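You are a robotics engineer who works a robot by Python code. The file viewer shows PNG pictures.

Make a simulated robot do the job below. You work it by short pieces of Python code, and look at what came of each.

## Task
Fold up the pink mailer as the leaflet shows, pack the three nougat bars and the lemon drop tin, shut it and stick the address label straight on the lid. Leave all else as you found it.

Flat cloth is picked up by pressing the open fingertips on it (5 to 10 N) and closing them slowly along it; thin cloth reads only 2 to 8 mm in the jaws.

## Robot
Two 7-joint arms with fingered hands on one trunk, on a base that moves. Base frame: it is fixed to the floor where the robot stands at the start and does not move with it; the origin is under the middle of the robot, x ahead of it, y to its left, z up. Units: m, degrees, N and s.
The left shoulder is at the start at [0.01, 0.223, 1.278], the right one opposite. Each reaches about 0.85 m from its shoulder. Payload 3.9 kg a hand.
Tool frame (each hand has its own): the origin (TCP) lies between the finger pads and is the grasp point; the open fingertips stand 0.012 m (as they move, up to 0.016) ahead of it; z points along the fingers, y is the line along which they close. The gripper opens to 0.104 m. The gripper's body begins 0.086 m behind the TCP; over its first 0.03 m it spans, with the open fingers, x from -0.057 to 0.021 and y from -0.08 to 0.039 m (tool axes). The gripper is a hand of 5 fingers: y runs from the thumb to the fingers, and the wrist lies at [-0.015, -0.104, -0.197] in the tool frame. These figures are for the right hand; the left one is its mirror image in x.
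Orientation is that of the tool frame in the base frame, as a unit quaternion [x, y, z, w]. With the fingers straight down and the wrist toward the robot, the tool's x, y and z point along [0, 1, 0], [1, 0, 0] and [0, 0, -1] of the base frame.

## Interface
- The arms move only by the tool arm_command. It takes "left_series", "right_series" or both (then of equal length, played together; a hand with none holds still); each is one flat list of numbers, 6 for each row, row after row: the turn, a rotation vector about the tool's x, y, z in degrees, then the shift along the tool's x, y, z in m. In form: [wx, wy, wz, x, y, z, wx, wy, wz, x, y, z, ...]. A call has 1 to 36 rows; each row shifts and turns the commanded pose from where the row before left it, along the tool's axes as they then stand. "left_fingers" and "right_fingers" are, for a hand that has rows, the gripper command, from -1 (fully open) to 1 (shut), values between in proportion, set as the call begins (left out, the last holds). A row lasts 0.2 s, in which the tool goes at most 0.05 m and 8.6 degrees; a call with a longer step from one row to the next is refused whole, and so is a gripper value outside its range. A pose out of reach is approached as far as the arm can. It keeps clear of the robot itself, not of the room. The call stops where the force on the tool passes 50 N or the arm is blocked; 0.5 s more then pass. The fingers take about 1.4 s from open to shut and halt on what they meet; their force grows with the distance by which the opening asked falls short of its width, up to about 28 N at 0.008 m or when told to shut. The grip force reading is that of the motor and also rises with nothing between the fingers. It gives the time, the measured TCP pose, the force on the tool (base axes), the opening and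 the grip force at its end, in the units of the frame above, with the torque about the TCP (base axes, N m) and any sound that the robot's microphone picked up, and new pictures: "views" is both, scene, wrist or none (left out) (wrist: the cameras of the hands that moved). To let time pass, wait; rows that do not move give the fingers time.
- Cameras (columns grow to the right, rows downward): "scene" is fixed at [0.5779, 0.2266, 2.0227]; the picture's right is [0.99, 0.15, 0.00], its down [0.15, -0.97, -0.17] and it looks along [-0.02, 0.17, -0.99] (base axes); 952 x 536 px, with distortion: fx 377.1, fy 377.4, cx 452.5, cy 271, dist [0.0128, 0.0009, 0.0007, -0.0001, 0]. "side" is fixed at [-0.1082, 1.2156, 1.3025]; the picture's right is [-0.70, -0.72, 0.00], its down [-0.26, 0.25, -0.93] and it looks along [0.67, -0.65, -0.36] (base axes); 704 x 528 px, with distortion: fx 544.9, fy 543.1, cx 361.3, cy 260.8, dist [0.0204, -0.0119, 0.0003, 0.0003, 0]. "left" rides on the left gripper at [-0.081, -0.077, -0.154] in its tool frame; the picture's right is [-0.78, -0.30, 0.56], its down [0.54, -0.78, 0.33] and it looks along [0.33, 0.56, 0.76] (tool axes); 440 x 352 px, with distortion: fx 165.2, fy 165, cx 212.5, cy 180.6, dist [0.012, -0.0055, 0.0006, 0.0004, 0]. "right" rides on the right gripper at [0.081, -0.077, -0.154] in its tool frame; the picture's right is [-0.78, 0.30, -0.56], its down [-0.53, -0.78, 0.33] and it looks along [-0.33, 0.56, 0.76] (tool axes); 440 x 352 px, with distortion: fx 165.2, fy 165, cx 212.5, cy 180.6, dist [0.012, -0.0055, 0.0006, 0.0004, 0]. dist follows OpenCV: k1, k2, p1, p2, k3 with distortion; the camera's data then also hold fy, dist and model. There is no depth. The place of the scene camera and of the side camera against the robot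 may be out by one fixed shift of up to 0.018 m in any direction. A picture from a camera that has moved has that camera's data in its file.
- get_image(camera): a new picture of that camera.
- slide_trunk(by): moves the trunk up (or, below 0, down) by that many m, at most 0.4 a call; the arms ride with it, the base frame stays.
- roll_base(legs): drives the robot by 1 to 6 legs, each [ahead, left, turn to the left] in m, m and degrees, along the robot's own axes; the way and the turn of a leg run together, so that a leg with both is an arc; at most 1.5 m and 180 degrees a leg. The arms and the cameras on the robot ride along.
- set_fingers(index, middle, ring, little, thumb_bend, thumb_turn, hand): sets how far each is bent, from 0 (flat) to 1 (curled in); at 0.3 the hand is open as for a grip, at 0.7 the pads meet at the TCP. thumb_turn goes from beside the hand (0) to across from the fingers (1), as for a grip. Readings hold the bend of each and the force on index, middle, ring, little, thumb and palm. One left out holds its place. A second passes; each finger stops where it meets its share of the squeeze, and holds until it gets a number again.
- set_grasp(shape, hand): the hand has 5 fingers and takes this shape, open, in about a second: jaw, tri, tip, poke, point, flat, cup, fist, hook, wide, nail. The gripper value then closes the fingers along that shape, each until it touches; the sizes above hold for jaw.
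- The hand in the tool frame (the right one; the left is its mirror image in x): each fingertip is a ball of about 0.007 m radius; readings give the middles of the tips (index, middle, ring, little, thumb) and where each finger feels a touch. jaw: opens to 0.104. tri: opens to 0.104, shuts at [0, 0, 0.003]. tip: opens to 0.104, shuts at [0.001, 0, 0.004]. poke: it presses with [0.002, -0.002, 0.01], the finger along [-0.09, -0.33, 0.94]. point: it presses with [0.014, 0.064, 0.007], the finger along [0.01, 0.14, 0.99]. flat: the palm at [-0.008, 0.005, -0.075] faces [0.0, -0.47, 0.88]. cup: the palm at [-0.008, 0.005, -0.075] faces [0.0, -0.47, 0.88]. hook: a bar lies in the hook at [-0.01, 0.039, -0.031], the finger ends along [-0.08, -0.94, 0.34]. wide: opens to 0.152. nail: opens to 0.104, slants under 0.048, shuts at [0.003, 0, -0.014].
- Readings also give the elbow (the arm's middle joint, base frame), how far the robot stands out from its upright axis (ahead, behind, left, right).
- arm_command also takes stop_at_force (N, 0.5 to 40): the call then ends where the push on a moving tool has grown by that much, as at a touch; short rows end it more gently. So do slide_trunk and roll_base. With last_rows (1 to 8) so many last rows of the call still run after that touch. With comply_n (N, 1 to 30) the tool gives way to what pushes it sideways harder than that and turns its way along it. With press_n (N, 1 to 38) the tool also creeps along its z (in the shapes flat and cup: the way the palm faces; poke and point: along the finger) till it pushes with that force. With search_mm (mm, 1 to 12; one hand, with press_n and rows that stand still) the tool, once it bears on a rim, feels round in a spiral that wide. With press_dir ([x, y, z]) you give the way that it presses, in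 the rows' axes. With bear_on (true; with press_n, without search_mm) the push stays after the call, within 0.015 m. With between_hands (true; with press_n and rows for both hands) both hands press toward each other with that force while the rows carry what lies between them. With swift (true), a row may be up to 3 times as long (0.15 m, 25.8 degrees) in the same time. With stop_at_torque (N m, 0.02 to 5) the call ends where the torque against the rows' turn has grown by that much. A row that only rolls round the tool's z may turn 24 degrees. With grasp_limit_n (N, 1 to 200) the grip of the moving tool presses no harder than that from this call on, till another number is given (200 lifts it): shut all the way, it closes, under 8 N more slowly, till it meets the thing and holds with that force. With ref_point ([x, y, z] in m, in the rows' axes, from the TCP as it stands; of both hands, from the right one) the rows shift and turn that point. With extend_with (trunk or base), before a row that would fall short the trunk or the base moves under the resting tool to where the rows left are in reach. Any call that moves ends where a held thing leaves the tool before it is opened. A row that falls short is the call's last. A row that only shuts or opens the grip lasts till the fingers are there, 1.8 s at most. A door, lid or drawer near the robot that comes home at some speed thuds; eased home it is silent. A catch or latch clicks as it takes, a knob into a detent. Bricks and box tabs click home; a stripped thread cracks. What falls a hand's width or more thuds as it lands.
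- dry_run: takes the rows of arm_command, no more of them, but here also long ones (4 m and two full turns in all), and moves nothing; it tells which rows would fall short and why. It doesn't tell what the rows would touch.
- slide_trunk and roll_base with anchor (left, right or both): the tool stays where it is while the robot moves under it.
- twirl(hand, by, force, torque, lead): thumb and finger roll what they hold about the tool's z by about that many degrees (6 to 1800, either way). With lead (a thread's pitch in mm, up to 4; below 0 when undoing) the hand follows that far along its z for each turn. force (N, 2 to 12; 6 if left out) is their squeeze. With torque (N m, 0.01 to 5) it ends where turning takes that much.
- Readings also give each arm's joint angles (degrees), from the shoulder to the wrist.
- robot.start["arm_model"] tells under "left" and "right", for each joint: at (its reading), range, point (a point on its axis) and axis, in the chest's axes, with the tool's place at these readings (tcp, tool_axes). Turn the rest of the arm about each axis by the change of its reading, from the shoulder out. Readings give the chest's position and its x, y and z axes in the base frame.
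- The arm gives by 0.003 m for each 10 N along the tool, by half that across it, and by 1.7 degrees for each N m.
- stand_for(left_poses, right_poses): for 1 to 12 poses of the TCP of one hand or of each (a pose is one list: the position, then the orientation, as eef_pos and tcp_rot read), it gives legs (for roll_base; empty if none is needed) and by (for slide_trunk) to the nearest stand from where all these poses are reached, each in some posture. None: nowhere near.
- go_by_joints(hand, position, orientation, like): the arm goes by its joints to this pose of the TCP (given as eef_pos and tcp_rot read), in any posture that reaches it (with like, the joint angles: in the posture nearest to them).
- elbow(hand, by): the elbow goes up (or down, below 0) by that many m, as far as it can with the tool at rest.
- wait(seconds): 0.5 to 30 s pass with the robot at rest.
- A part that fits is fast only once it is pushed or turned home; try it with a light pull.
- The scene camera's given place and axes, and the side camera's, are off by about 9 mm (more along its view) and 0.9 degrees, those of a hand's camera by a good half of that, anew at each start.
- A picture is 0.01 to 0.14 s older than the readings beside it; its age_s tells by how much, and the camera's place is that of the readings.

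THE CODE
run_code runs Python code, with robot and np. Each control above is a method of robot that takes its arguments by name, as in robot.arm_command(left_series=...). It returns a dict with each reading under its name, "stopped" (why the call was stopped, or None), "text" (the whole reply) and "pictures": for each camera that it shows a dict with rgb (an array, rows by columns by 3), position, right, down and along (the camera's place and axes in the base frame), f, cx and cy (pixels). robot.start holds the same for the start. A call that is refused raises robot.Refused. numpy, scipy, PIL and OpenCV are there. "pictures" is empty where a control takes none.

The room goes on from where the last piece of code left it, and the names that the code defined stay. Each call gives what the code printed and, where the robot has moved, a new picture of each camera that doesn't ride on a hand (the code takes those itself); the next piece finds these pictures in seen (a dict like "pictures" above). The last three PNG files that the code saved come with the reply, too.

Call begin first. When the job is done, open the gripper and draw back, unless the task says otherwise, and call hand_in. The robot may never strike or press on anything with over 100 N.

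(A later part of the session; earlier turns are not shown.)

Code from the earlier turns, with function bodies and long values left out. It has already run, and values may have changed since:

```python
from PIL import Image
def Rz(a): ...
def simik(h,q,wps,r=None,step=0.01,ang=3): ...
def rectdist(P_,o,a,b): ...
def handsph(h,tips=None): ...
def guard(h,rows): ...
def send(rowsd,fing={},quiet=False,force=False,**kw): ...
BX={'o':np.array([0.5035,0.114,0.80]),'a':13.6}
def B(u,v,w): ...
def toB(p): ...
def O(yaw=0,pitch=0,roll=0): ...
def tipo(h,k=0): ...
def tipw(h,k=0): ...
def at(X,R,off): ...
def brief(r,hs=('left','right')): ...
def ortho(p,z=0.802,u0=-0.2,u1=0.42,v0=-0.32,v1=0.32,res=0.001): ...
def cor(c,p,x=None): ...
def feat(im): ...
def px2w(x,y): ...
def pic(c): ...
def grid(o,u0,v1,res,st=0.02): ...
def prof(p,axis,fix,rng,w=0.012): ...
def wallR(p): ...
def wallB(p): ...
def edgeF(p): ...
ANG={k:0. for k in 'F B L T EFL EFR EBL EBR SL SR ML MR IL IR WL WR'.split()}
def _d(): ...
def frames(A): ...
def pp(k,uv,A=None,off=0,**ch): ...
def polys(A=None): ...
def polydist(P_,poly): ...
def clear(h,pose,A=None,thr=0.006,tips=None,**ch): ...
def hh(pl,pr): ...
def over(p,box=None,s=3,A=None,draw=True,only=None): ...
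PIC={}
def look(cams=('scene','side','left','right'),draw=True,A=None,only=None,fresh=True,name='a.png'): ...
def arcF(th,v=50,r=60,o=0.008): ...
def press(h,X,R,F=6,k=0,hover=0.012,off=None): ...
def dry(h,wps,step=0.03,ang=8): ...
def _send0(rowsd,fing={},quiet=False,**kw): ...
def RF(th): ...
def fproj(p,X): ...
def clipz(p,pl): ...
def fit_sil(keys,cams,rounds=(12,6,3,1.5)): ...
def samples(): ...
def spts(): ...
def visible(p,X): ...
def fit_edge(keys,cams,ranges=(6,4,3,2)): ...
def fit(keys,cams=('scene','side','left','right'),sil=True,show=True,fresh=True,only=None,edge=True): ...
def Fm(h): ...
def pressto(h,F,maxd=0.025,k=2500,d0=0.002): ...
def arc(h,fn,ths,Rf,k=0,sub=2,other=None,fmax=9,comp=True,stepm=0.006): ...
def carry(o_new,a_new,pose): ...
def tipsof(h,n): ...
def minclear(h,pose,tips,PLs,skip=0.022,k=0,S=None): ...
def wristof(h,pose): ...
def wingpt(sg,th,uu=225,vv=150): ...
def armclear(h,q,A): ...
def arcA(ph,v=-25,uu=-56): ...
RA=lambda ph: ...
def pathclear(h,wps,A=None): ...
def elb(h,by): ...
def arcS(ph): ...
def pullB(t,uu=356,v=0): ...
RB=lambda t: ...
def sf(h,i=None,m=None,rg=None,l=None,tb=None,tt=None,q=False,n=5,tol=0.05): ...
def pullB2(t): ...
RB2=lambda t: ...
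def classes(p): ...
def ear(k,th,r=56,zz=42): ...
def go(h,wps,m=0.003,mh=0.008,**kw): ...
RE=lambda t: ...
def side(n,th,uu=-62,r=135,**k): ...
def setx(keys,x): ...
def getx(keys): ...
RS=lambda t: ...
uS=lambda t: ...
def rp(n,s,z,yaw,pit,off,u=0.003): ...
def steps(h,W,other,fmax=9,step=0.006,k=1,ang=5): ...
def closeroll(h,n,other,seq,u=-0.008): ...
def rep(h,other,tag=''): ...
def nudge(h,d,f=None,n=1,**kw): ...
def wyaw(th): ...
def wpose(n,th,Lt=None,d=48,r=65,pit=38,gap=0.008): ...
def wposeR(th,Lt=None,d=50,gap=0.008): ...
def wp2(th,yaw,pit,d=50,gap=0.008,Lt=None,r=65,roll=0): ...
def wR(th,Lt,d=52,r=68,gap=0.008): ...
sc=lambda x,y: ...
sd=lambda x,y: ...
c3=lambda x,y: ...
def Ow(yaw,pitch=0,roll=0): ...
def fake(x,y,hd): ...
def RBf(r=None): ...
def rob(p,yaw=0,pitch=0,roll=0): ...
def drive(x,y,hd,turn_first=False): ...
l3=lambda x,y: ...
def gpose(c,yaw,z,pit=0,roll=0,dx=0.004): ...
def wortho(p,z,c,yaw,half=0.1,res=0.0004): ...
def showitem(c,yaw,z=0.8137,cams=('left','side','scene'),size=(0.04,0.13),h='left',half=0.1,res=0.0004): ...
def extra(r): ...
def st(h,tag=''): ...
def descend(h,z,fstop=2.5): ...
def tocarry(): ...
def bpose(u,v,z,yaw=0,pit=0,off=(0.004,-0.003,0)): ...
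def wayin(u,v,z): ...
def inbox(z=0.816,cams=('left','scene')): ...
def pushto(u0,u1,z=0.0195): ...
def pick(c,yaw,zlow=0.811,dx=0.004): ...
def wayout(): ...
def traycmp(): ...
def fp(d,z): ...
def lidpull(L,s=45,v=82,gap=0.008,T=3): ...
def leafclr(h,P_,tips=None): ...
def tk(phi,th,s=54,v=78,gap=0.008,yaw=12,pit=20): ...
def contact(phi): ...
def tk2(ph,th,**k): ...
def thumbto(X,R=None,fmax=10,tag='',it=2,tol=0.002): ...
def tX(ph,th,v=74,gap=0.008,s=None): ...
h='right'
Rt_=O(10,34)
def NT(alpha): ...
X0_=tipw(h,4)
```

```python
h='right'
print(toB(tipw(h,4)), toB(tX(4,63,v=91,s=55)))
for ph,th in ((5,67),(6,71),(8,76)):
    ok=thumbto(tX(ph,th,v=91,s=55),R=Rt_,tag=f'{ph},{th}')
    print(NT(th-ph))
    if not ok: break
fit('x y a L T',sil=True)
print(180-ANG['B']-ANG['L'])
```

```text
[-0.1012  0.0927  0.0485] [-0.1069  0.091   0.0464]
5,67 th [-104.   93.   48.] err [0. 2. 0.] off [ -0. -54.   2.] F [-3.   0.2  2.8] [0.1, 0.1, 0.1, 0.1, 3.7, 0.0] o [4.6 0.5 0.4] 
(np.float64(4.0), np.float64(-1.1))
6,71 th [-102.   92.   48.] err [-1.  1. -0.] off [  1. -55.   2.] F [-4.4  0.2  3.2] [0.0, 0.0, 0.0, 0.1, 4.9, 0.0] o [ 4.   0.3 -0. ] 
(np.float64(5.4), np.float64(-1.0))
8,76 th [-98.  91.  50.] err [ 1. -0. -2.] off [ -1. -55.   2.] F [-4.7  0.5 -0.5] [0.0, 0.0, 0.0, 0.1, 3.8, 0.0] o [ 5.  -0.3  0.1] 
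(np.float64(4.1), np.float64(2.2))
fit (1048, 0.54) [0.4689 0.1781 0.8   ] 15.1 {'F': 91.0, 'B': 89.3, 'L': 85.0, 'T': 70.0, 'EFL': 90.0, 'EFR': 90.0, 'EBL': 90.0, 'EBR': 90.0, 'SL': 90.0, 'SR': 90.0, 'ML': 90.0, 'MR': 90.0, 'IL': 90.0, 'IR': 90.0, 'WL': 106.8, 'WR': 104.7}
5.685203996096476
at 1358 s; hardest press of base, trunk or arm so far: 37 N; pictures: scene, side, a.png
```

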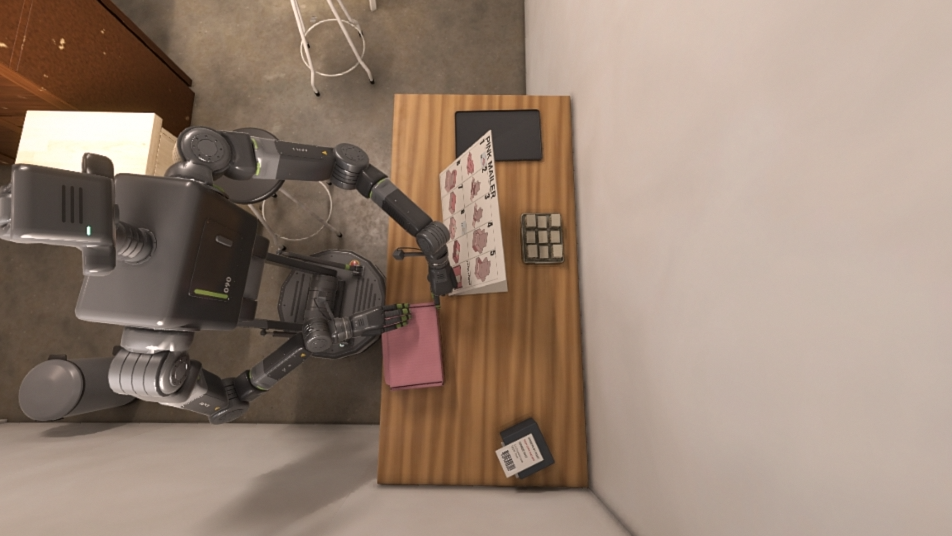

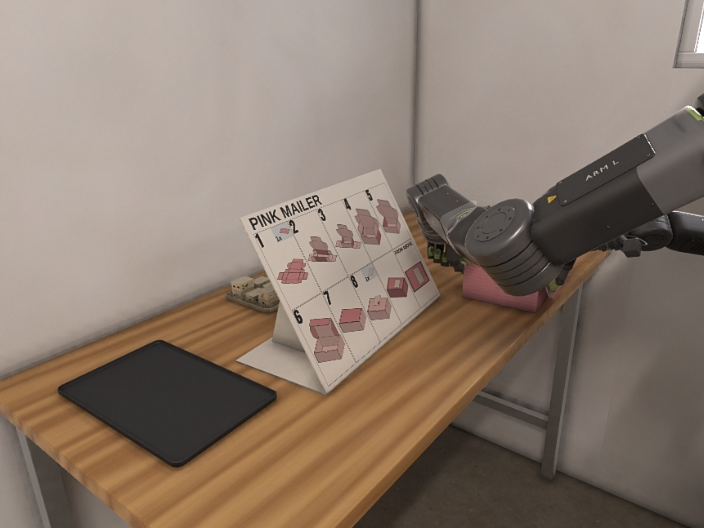

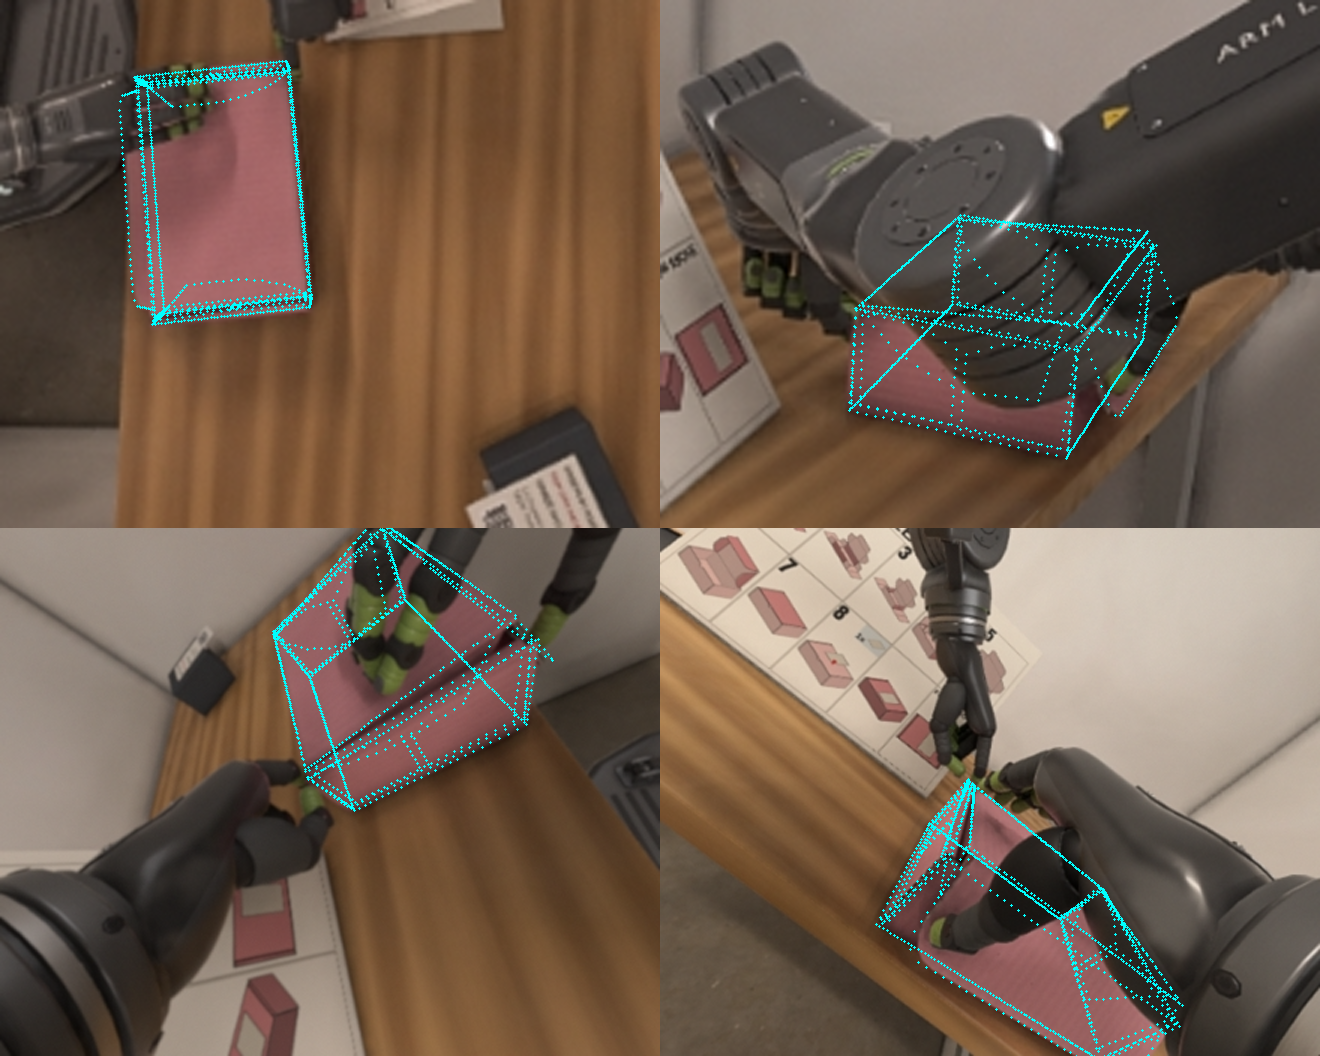

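```python
print(toB(tipw(h,4)), toB(tX(5.7,70,v=91,s=55)))
for ph,th in ((9,79),(11,82),(13,84)):
    ok=thumbto(tX(ph,th,v=91,s=55),R=Rt_,tag=f'{ph},{th}')
    print(NT(th-ph))
    if not ok: break
fit('x y a L T',sil=True)
print(180-ANG['B']-ANG['L'])
```

```text
[-0.098   0.092   0.0504] [-0.1024  0.091   0.0478]
9,79 th [-98.  92.  50.] err [-1.  1. -3.] off [  1. -56.   2.] F [-3.8 -0.1  0.2] [0.0, 0.0, 0.0, 0.0, 3.5, 0.1] o [3.9 0.6 0.1] 
(np.float64(3.7), np.float64(1.1))
11,82 th [-98.  91.  56.] err [-3.  0. -3.] off [ -1. -56.   2.] F [-2.6  0.1  0.3] [0.0, 0.0, 0.0, 0.0, 2.4, 0.1] o [3.5 0.7 0.1] 
(np.float64(2.6), np.float64(0.5))
13,84 th [-93.  92.  62.] err [ 1.  1. -1.] off [  0. -55.   1.] F [-4.1 -1.  -0.3] [0.1, 0.0, 0.0, 0.1, 3.8, 0.1] o [3.2 0.3 0.3] 
(np.float64(3.7), np.float64(1.6))
fit (1052, 0.5) [0.4693 0.1786 0.8   ] 15.54 {'F': 91.0, 'B': 89.3, 'L': 81.2, 'T': 78.4, 'EFL': 90.0, 'EFR': 90.0, 'EBL': 90.0, 'EBR': 90.0, 'SL': 90.0, 'SR': 90.0, 'ML': 90.0, 'MR': 90.0, 'IL': 90.0, 'IR': 90.0, 'WL': 106.8, 'WR': 104.7}
9.46182928403455
at 1365 s; hardest press of base, trunk or arm so far: 37 N; pictures: scene, side, a.png
```

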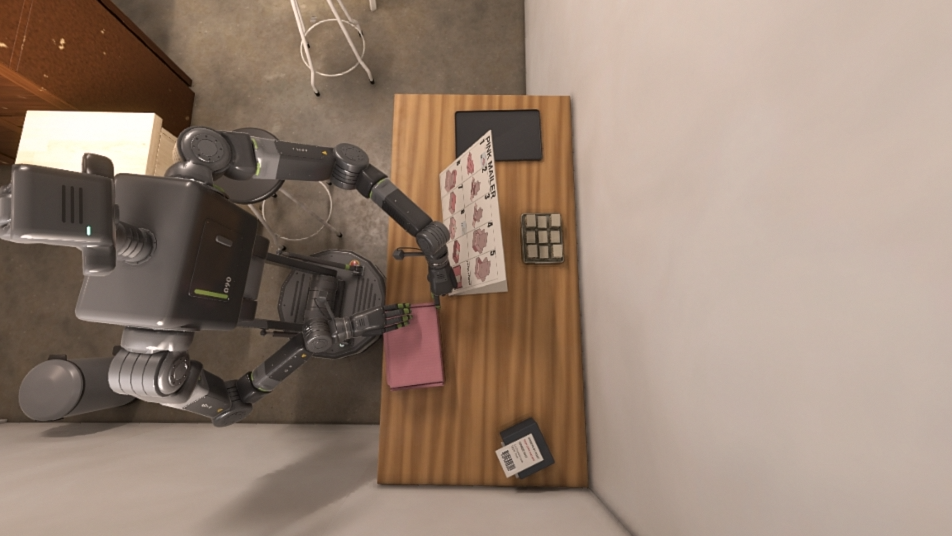

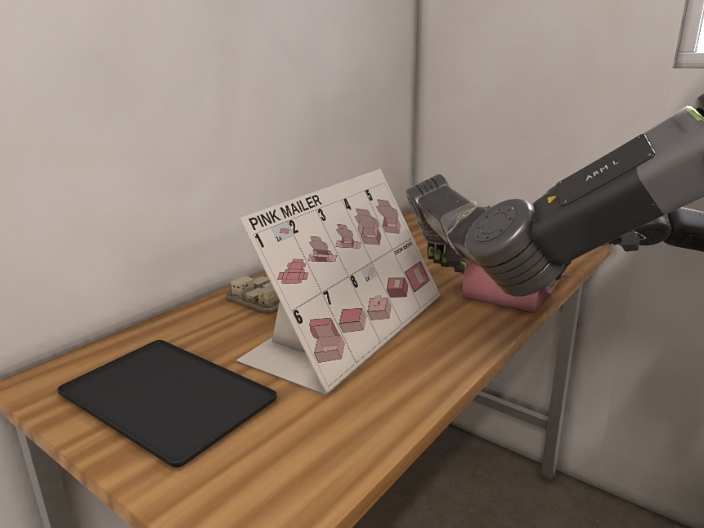

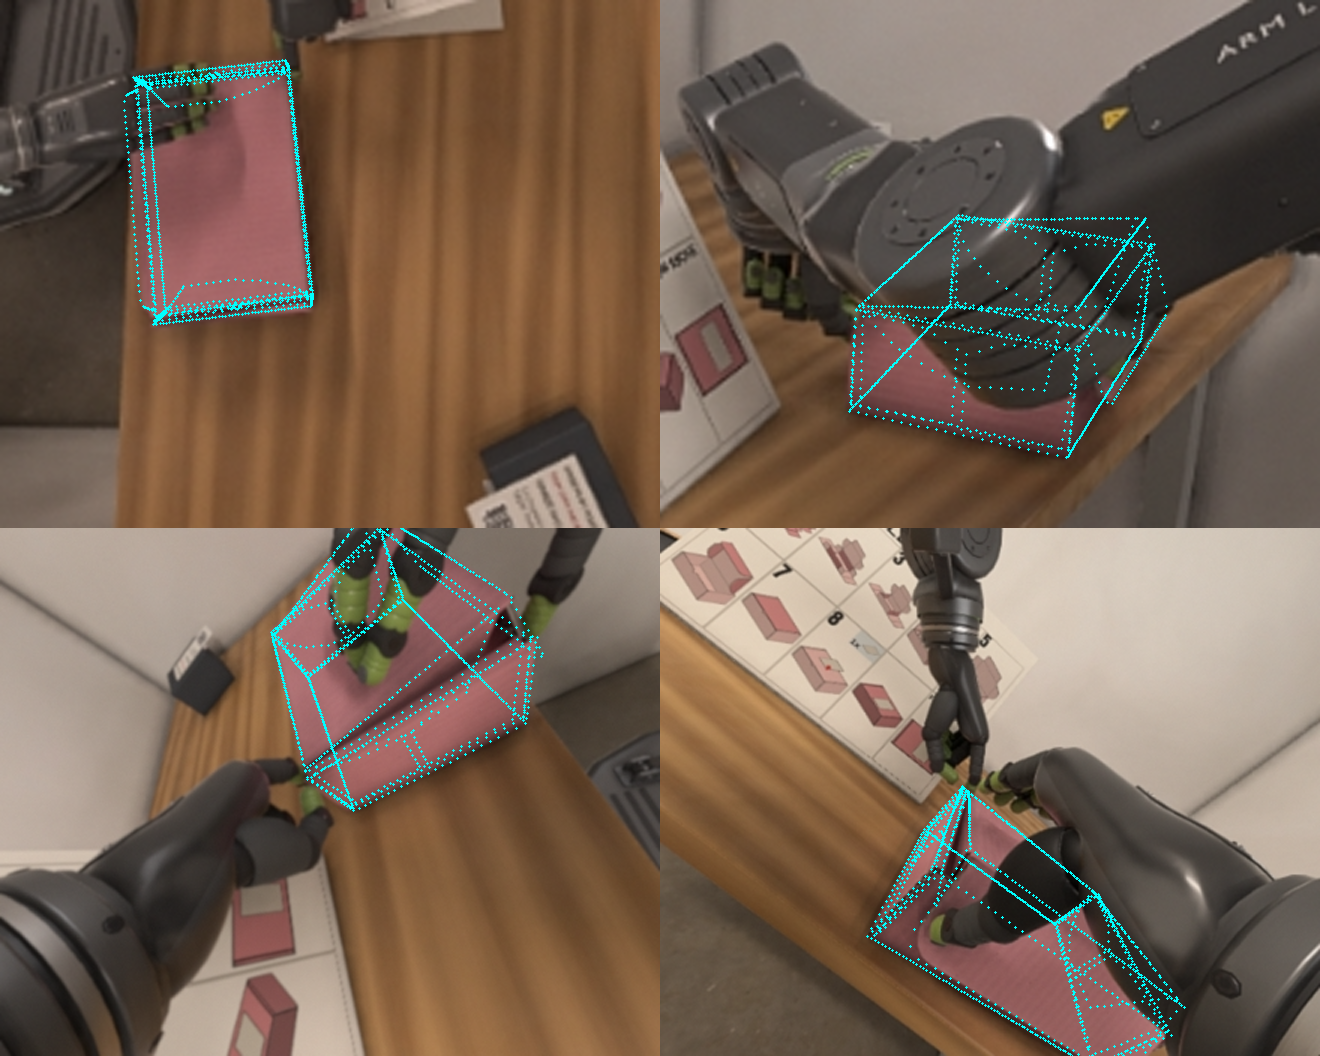

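```python
def inT(X):
    a=pp('T',(305,0));b=pp('T',(306,0))-a;c=pp('T',(305,1))-a;n=pp('T',(305,0),off=-0.001)-a
    d=X-a
    return [round(float(np.dot(d,e)/1e-6),1) for e in (b,c,n)]
print(inT(tipw(h,4)))
for ph,th in ((14,86),(16,88.5),(18,90.5)):
    ok=thumbto(tX(ph,th,v=91,s=54),R=Rt_,tag=f'{ph},{th}')
    print(NT(th-ph))
    if not ok: break
fit('x y a L T',sil=True)
print(180-ANG['B']-ANG['L'],inT(tipw(h,4)))
```

```text
[47.0, 92.4, 6.4]
14,86 th [-91.  91.  65.] err [ 1.  0. -2.] off [ -0. -55.   3.] F [-3.3  1.1  0.1] [0.0, 0.1, 0.0, 0.1, 3.1, 0.1] o [ 3.5 -0.3  0.3] 
(np.float64(3.2), np.float64(0.9))
16,88.5 th [-91.  90.  70.] err [-1. -1. -1.] off [ -1. -55.   1.] F [-3.7  0.   0. ] [0.0, 0.0, 0.0, 0.0, 3.5, 0.0] o [3.7 0.1 0.4] 
(np.float64(3.5), np.float64(1.1))
18,90.5 th [-89.  92.  74.] err [-0.  1. -2.] off [  1. -56.   3.] F [-3.4 -0.5 -0.2] [0.1, 0.0, 0.0, 0.0, 2.5, 0.0] o [3.2 0.5 0.2] 
(np.float64(3.2), np.float64(1.2))
fit (1053, 0.51) [0.4688 0.177  0.8   ] 15.9 {'F': 91.0, 'B': 89.3, 'L': 76.2, 'T': 87.5, 'EFL': 90.0, 'EFR': 90.0, 'EBL': 90.0, 'EBR': 90.0, 'SL': 90.0, 'SR': 90.0, 'ML': 90.0, 'MR': 90.0, 'IL': 90.0, 'IR': 90.0, 'WL': 106.8, 'WR': 104.7}
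14.481009958690578 [46.5, 94.0, 6.8]
at 1372 s; hardest press of base, trunk or arm so far: 37 N; pictures: scene, side, a.png
```

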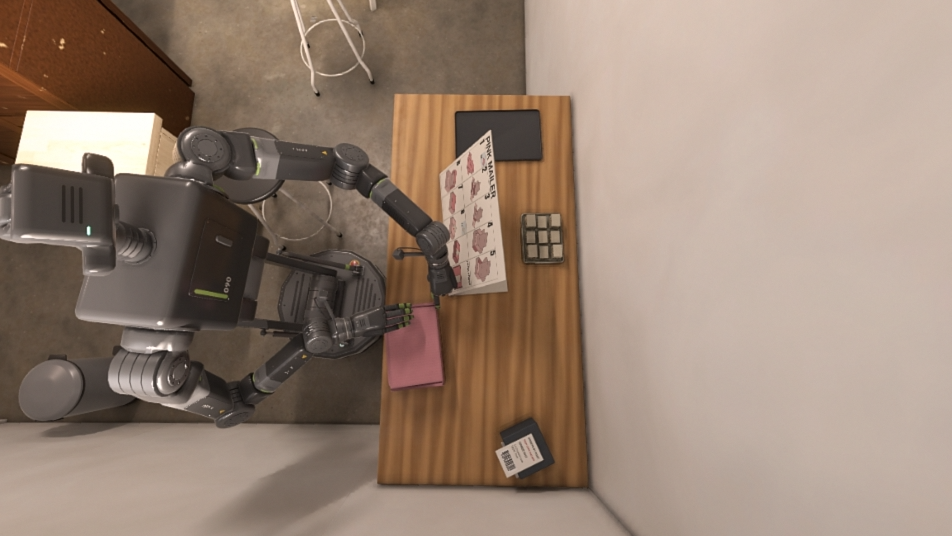

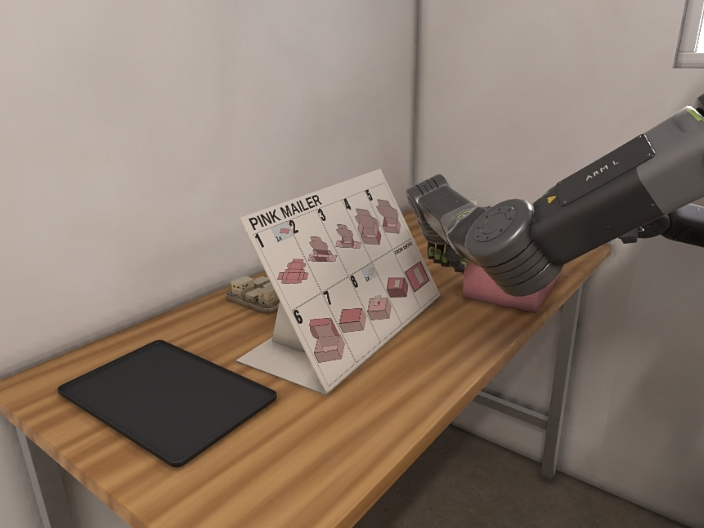

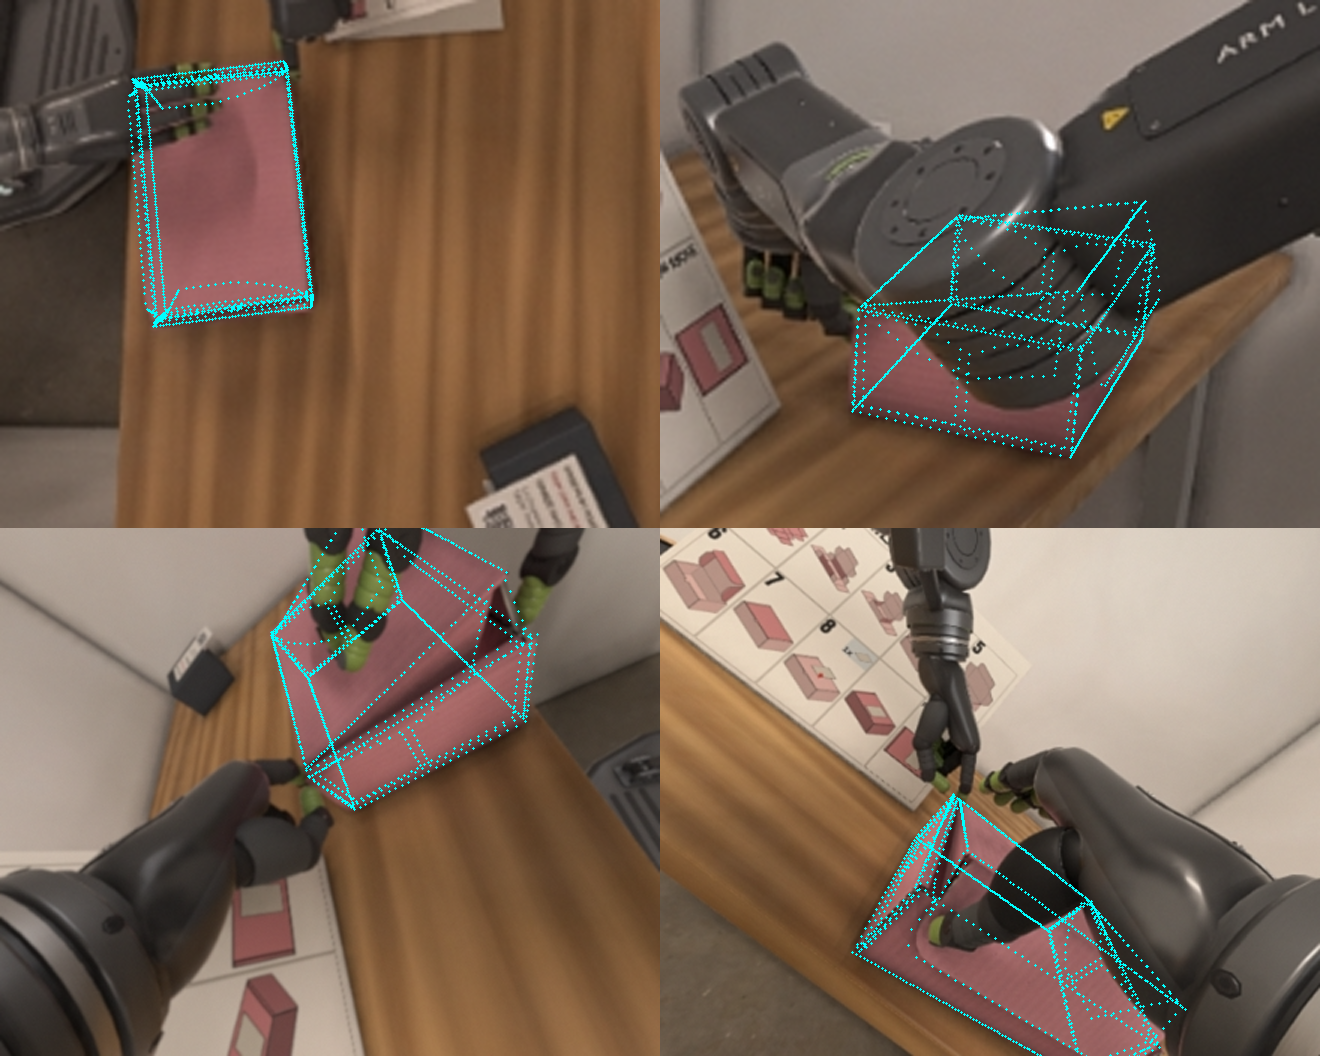

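```python
for ph,th in ((17,90),(20,92.5),(23,95),(25.5,96.5)):
    ok=thumbto(tX(ph,th,v=93,s=46.5,gap=0.0068),R=Rt_,tag=f'{ph},{th}')
    print(NT(th-ph))
    if not ok: break
ANG['L']=180-ANG['B']-24;ANG['T']=95
fit('x y a L T',sil=True)
print(180-ANG['B']-ANG['L'],inT(tipw(h,4)))
```

```text
17,90 th [-86.  94.  80.] err [-0.  1. -0.] off [  0. -57.   2.] F [-3.7  0.6  0. ] [0.0, 0.1, 0.0, 0.0, 3.2, 0.0] o [3.5 0.3 0.5] 
(np.float64(3.6), np.float64(1.0))
20,92.5 th [-84.  93.  87.] err [-0.  0. -1.] off [  0. -57.   2.] F [-3.5  0.8  0. ] [0.0, 0.0, 0.0, 0.0, 3.4, 0.0] o [ 3.5 -0.3  0.6] 
(np.float64(3.3), np.float64(1.0))
23,95 th [-81.  94.  94.] err [ 0.  1. -1.] off [  0. -57.   2.] F [-4.   0.3  0.2] [0.0, 0.0, 0.0, 0.0, 3.3, 0.1] o [ 3.8 -0.  -0.1] 
(np.float64(3.9), np.float64(1.1))
25.5,96.5 th [-79.  92. 102.] err [ 1. -1.  1.] off [  0. -56.   1.] F [-4.1  0.3 -0. ] [0.0, 0.0, 0.0, 0.1, 4.0, 0.0] o [ 3.2 -0.3  0. ] 
(np.float64(3.9), np.float64(1.3))
fit (961, 0.5) [0.4696 0.1777 0.8   ] 15.73 {'F': 91.0, 'B': 89.3, 'L': 62.5, 'T': 103.4, 'EFL': 90.0, 'EFR': 90.0, 'EBL': 90.0, 'EBR': 90.0, 'SL': 90.0, 'SR': 90.0, 'ML': 90.0, 'MR': 90.0, 'IL': 90.0, 'IR': 90.0, 'WL': 106.8, 'WR': 104.7}
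28.206703326378623 [52.4, 91.6, 12.5]
at 1377 s; hardest press of base, trunk or arm so far: 37 N; pictures: scene, side, a.png
```

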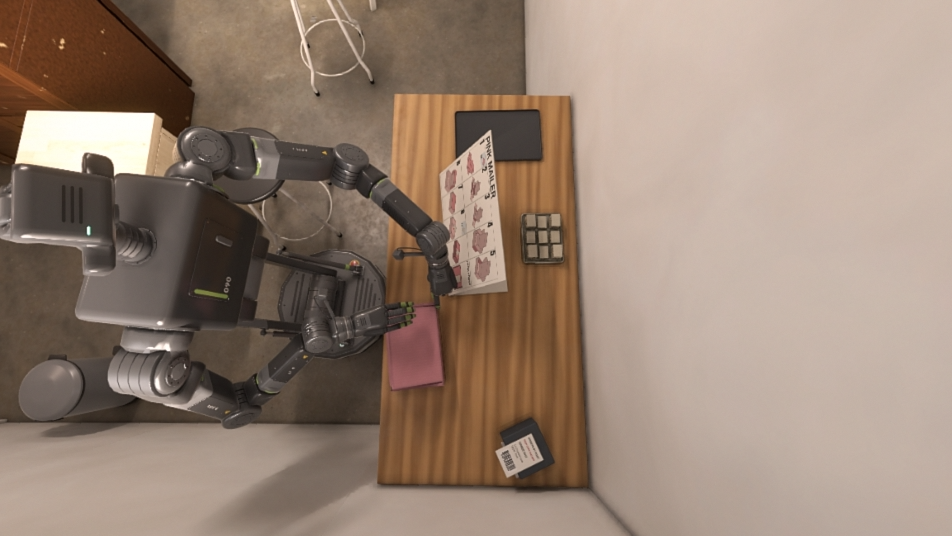

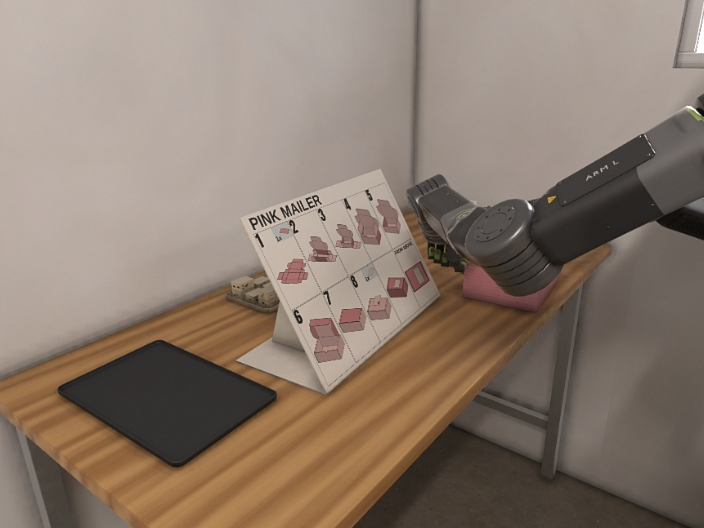

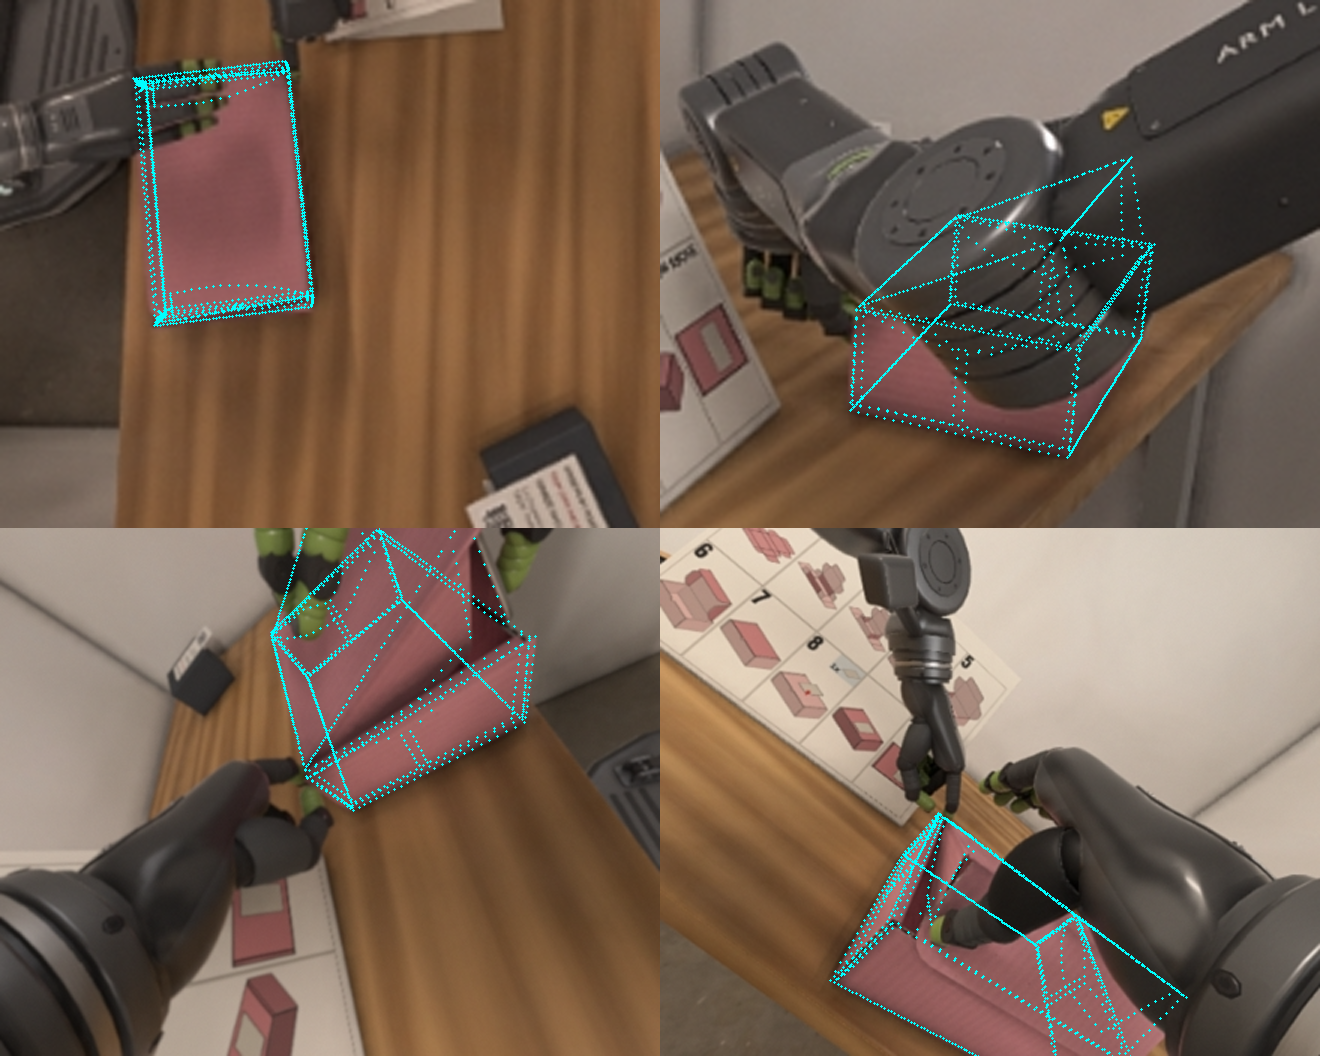

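```python
ANG['L']=180-ANG['B']-25.5;ANG['T']=96.5
def two(boxL=(270,0,390,110),boxR=(130,200,290,347),draw=True,name='a.png',only=None):
    a=over(PIC['left'],boxL,5,None,False);b=over(PIC['left'],boxL,5,None,True,only)
    c=over(PIC['right'],boxR,3.75,None,False);d=over(PIC['right'],boxR,3.75,None,True,only)
    W=max(a.shape[1],c.shape[1])
    def pad(x): return np.pad(x,((0,0),(0,W-x.shape[1]),(0,0)))
    Image.fromarray(np.vstack([np.hstack([pad(a),pad(b)]),np.hstack([pad(c),pad(d)])])).save(name)
two()
```

```text
at 1377 s; hardest press of base, trunk or arm so far: 37 N; pictures: a.png
```

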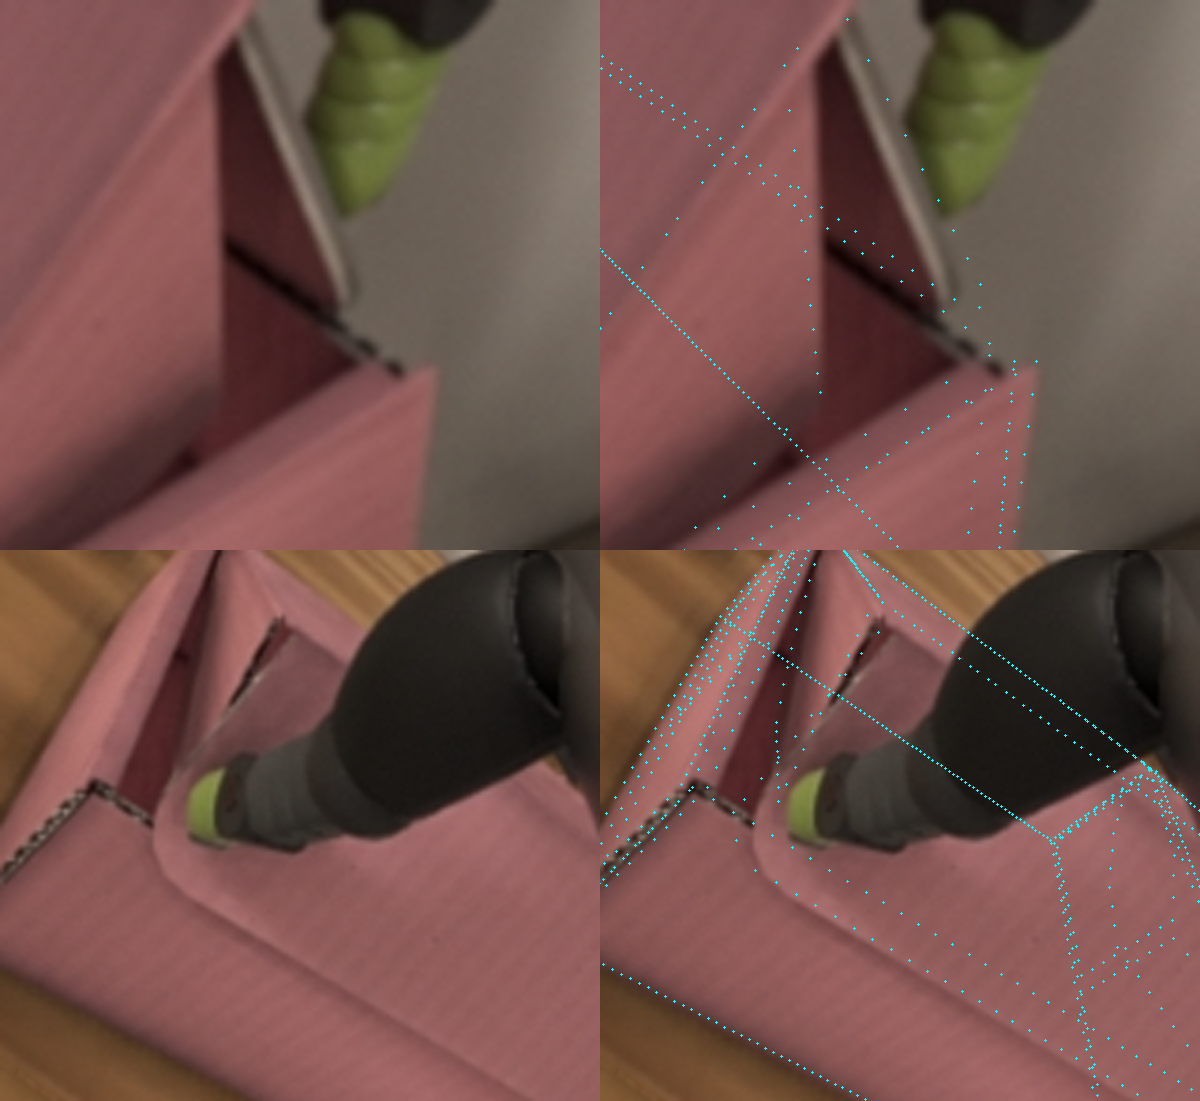

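```python
for ph,th in ((28,98.3),(30.5,100)):
    ok=thumbto(tX(ph,th,v=93,s=46.5,gap=0.0068),R=Rt_,tag=f'{ph},{th}')
    print(NT(th-ph))
    if not ok: break
ANG['L']=180-ANG['B']-30.5;ANG['T']=100
for c in ('left','right'): PIC[c]=pic(c)
two()
print(toB(pp('T',(379,0))))
```

```text
28,98.3 th [-76.  93. 106.] err [ 0. -0. -2.] off [  0. -56.   2.] F [-5.3 -0.6  0.6] [0.0, 0.0, 0.1, 0.0, 5.6, 0.1] o [ 4.   0.3 -0.3] 
(np.float64(5.1), np.float64(1.2))
30.5,100 th [-73.  92. 113.] err [ 1. -1. -1.] off [ -0. -55.   2.] F [-2.7  0.   0.5] [0.1, 0.1, 0.0, 0.0, 2.9, 0.0] o [ 4.4 -0.1  0.4] 
(np.float64(2.7), np.float64(0.5))
[-0.0772  0.      0.0858]
at 1381 s; hardest press of base, trunk or arm so far: 37 N; pictures: scene, side, a.png
```

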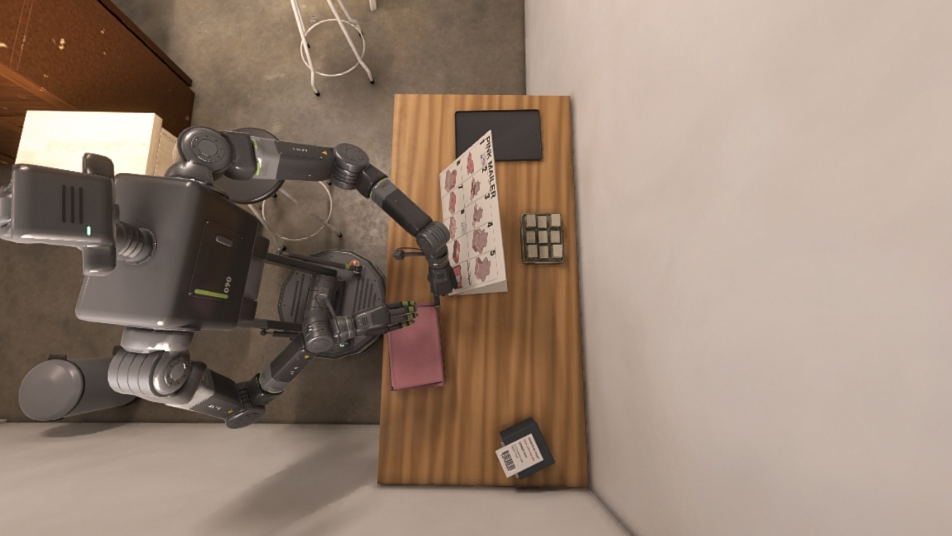

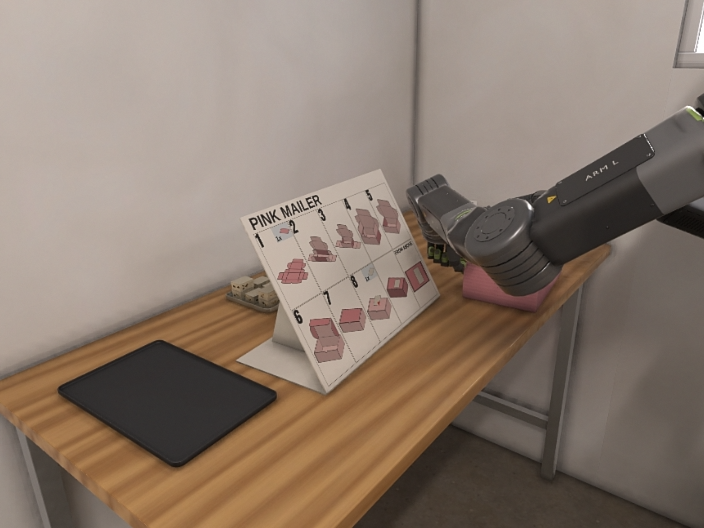

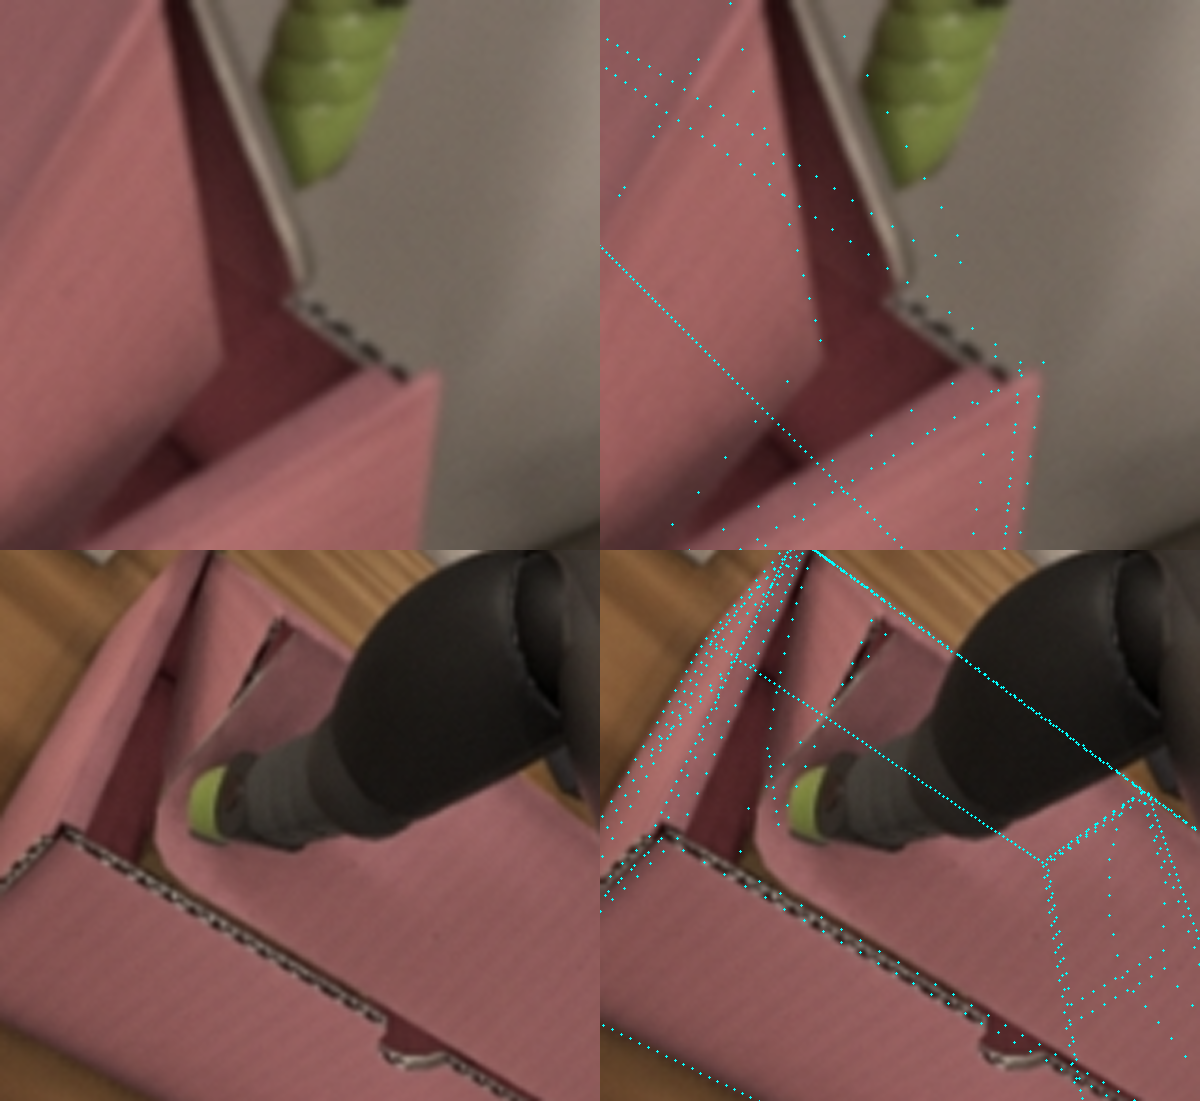

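```python
ANG['T']=105;ANG['L']=180-ANG['B']-30
fit('L T',cams=('left','right'),sil=False,show=False,fresh=False)
two()
print(180-ANG['B']-ANG['L'],toB(pp('T',(379,0))),toB(pp('F',(-155,0))),inT(tipw(h,4)))
```

```text
fit (491, 0.7) [0.4696 0.1777 0.8   ] 15.73 {'F': 91.0, 'B': 89.3, 'L': 60.1, 'T': 101.3, 'EFL': 90.0, 'EFR': 90.0, 'EBL': 90.0, 'EBR': 90.0, 'SL': 90.0, 'SR': 90.0, 'ML': 90.0, 'MR': 90.0, 'IL': 90.0, 'IR': 90.0, 'WL': 106.8, 'WR': 104.7}
30.622549127311352 [-0.0756  0.      0.0856] [-0.0756  0.      0.079 ] [47.2, 92.3, 6.2]
at 1381 s; hardest press of base, trunk or arm so far: 37 N; pictures: a.png
```

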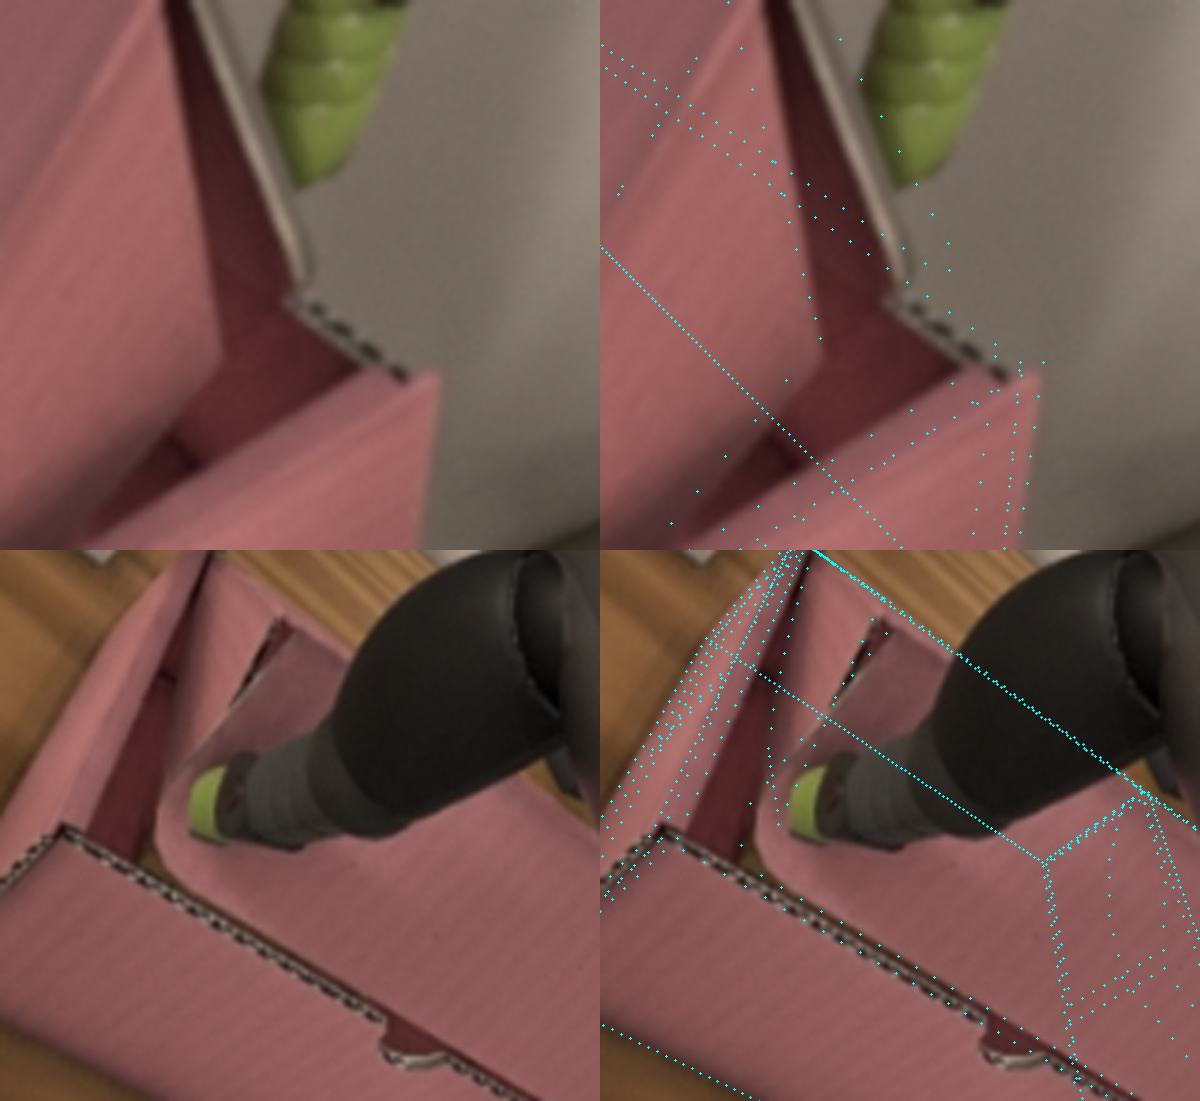

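```python
for ph,th in ((30.3,103.5),(28,103),(26,102),(24,100.5)):
    print(toB(pp('T',(379,0),L=180-ANG['B']-ph,T=th)))
    ok=thumbto(tX(ph,th,v=93,s=47,gap=0.0066),R=Rt_,tag=f'{ph},{th}',fmax=8)
    print(NT(th-ph))
    if not ok: break
ANG['L']=180-ANG['B']-ph;ANG['T']=th
for c in ('left','right'): PIC[c]=pic(c)
two()
```

```text
[-0.0729 -0.      0.0838]
30.3,103.5 th [-69.  91. 110.] err [ 2. -2. -1.] off [ -1. -55.   2.] F [-3.4 -1.1  0.1] [0.0, 0.0, 0.1, 0.1, 3.5, 0.0] o [4.1 0.1 0.2] 
(np.float64(3.3), np.float64(0.9))
[-0.0736  0.      0.0779]
28,103 th [-72.  93. 104.] err [ 1.  0. -1.] off [  0. -54.   2.] F [-2.7 -0.7  0.3] [0.0, 0.0, 0.1, 0.0, 2.5, 0.1] o [3.8 0.3 0.1] 
(np.float64(2.6), np.float64(0.4))
[-0.0748 -0.      0.0729]
26,102 th [-75.  92.  99.] err [-0. -1. -1.] off [  0. -55.   2.] F [-2.3 -0.4  0.4] [0.0, 0.0, 0.0, 0.1, 2.4, 0.0] o [3.3 0.  0.3] 
(np.float64(2.4), np.float64(0.1))
[-0.0764 -0.      0.068 ]
24,100.5 th [-75.  93.  95.] err [ 2. -0. -1.] off [ -1. -55.   3.] F [-2.5 -0.5 -0.4] [0.0, 0.0, 0.0, 0.0, 2.4, 0.1] o [3.3 0.1 0.1] 
(np.float64(2.4), np.float64(1.0))
at 1388 s; hardest press of base, trunk or arm so far: 37 N; pictures: scene, side, a.png
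```

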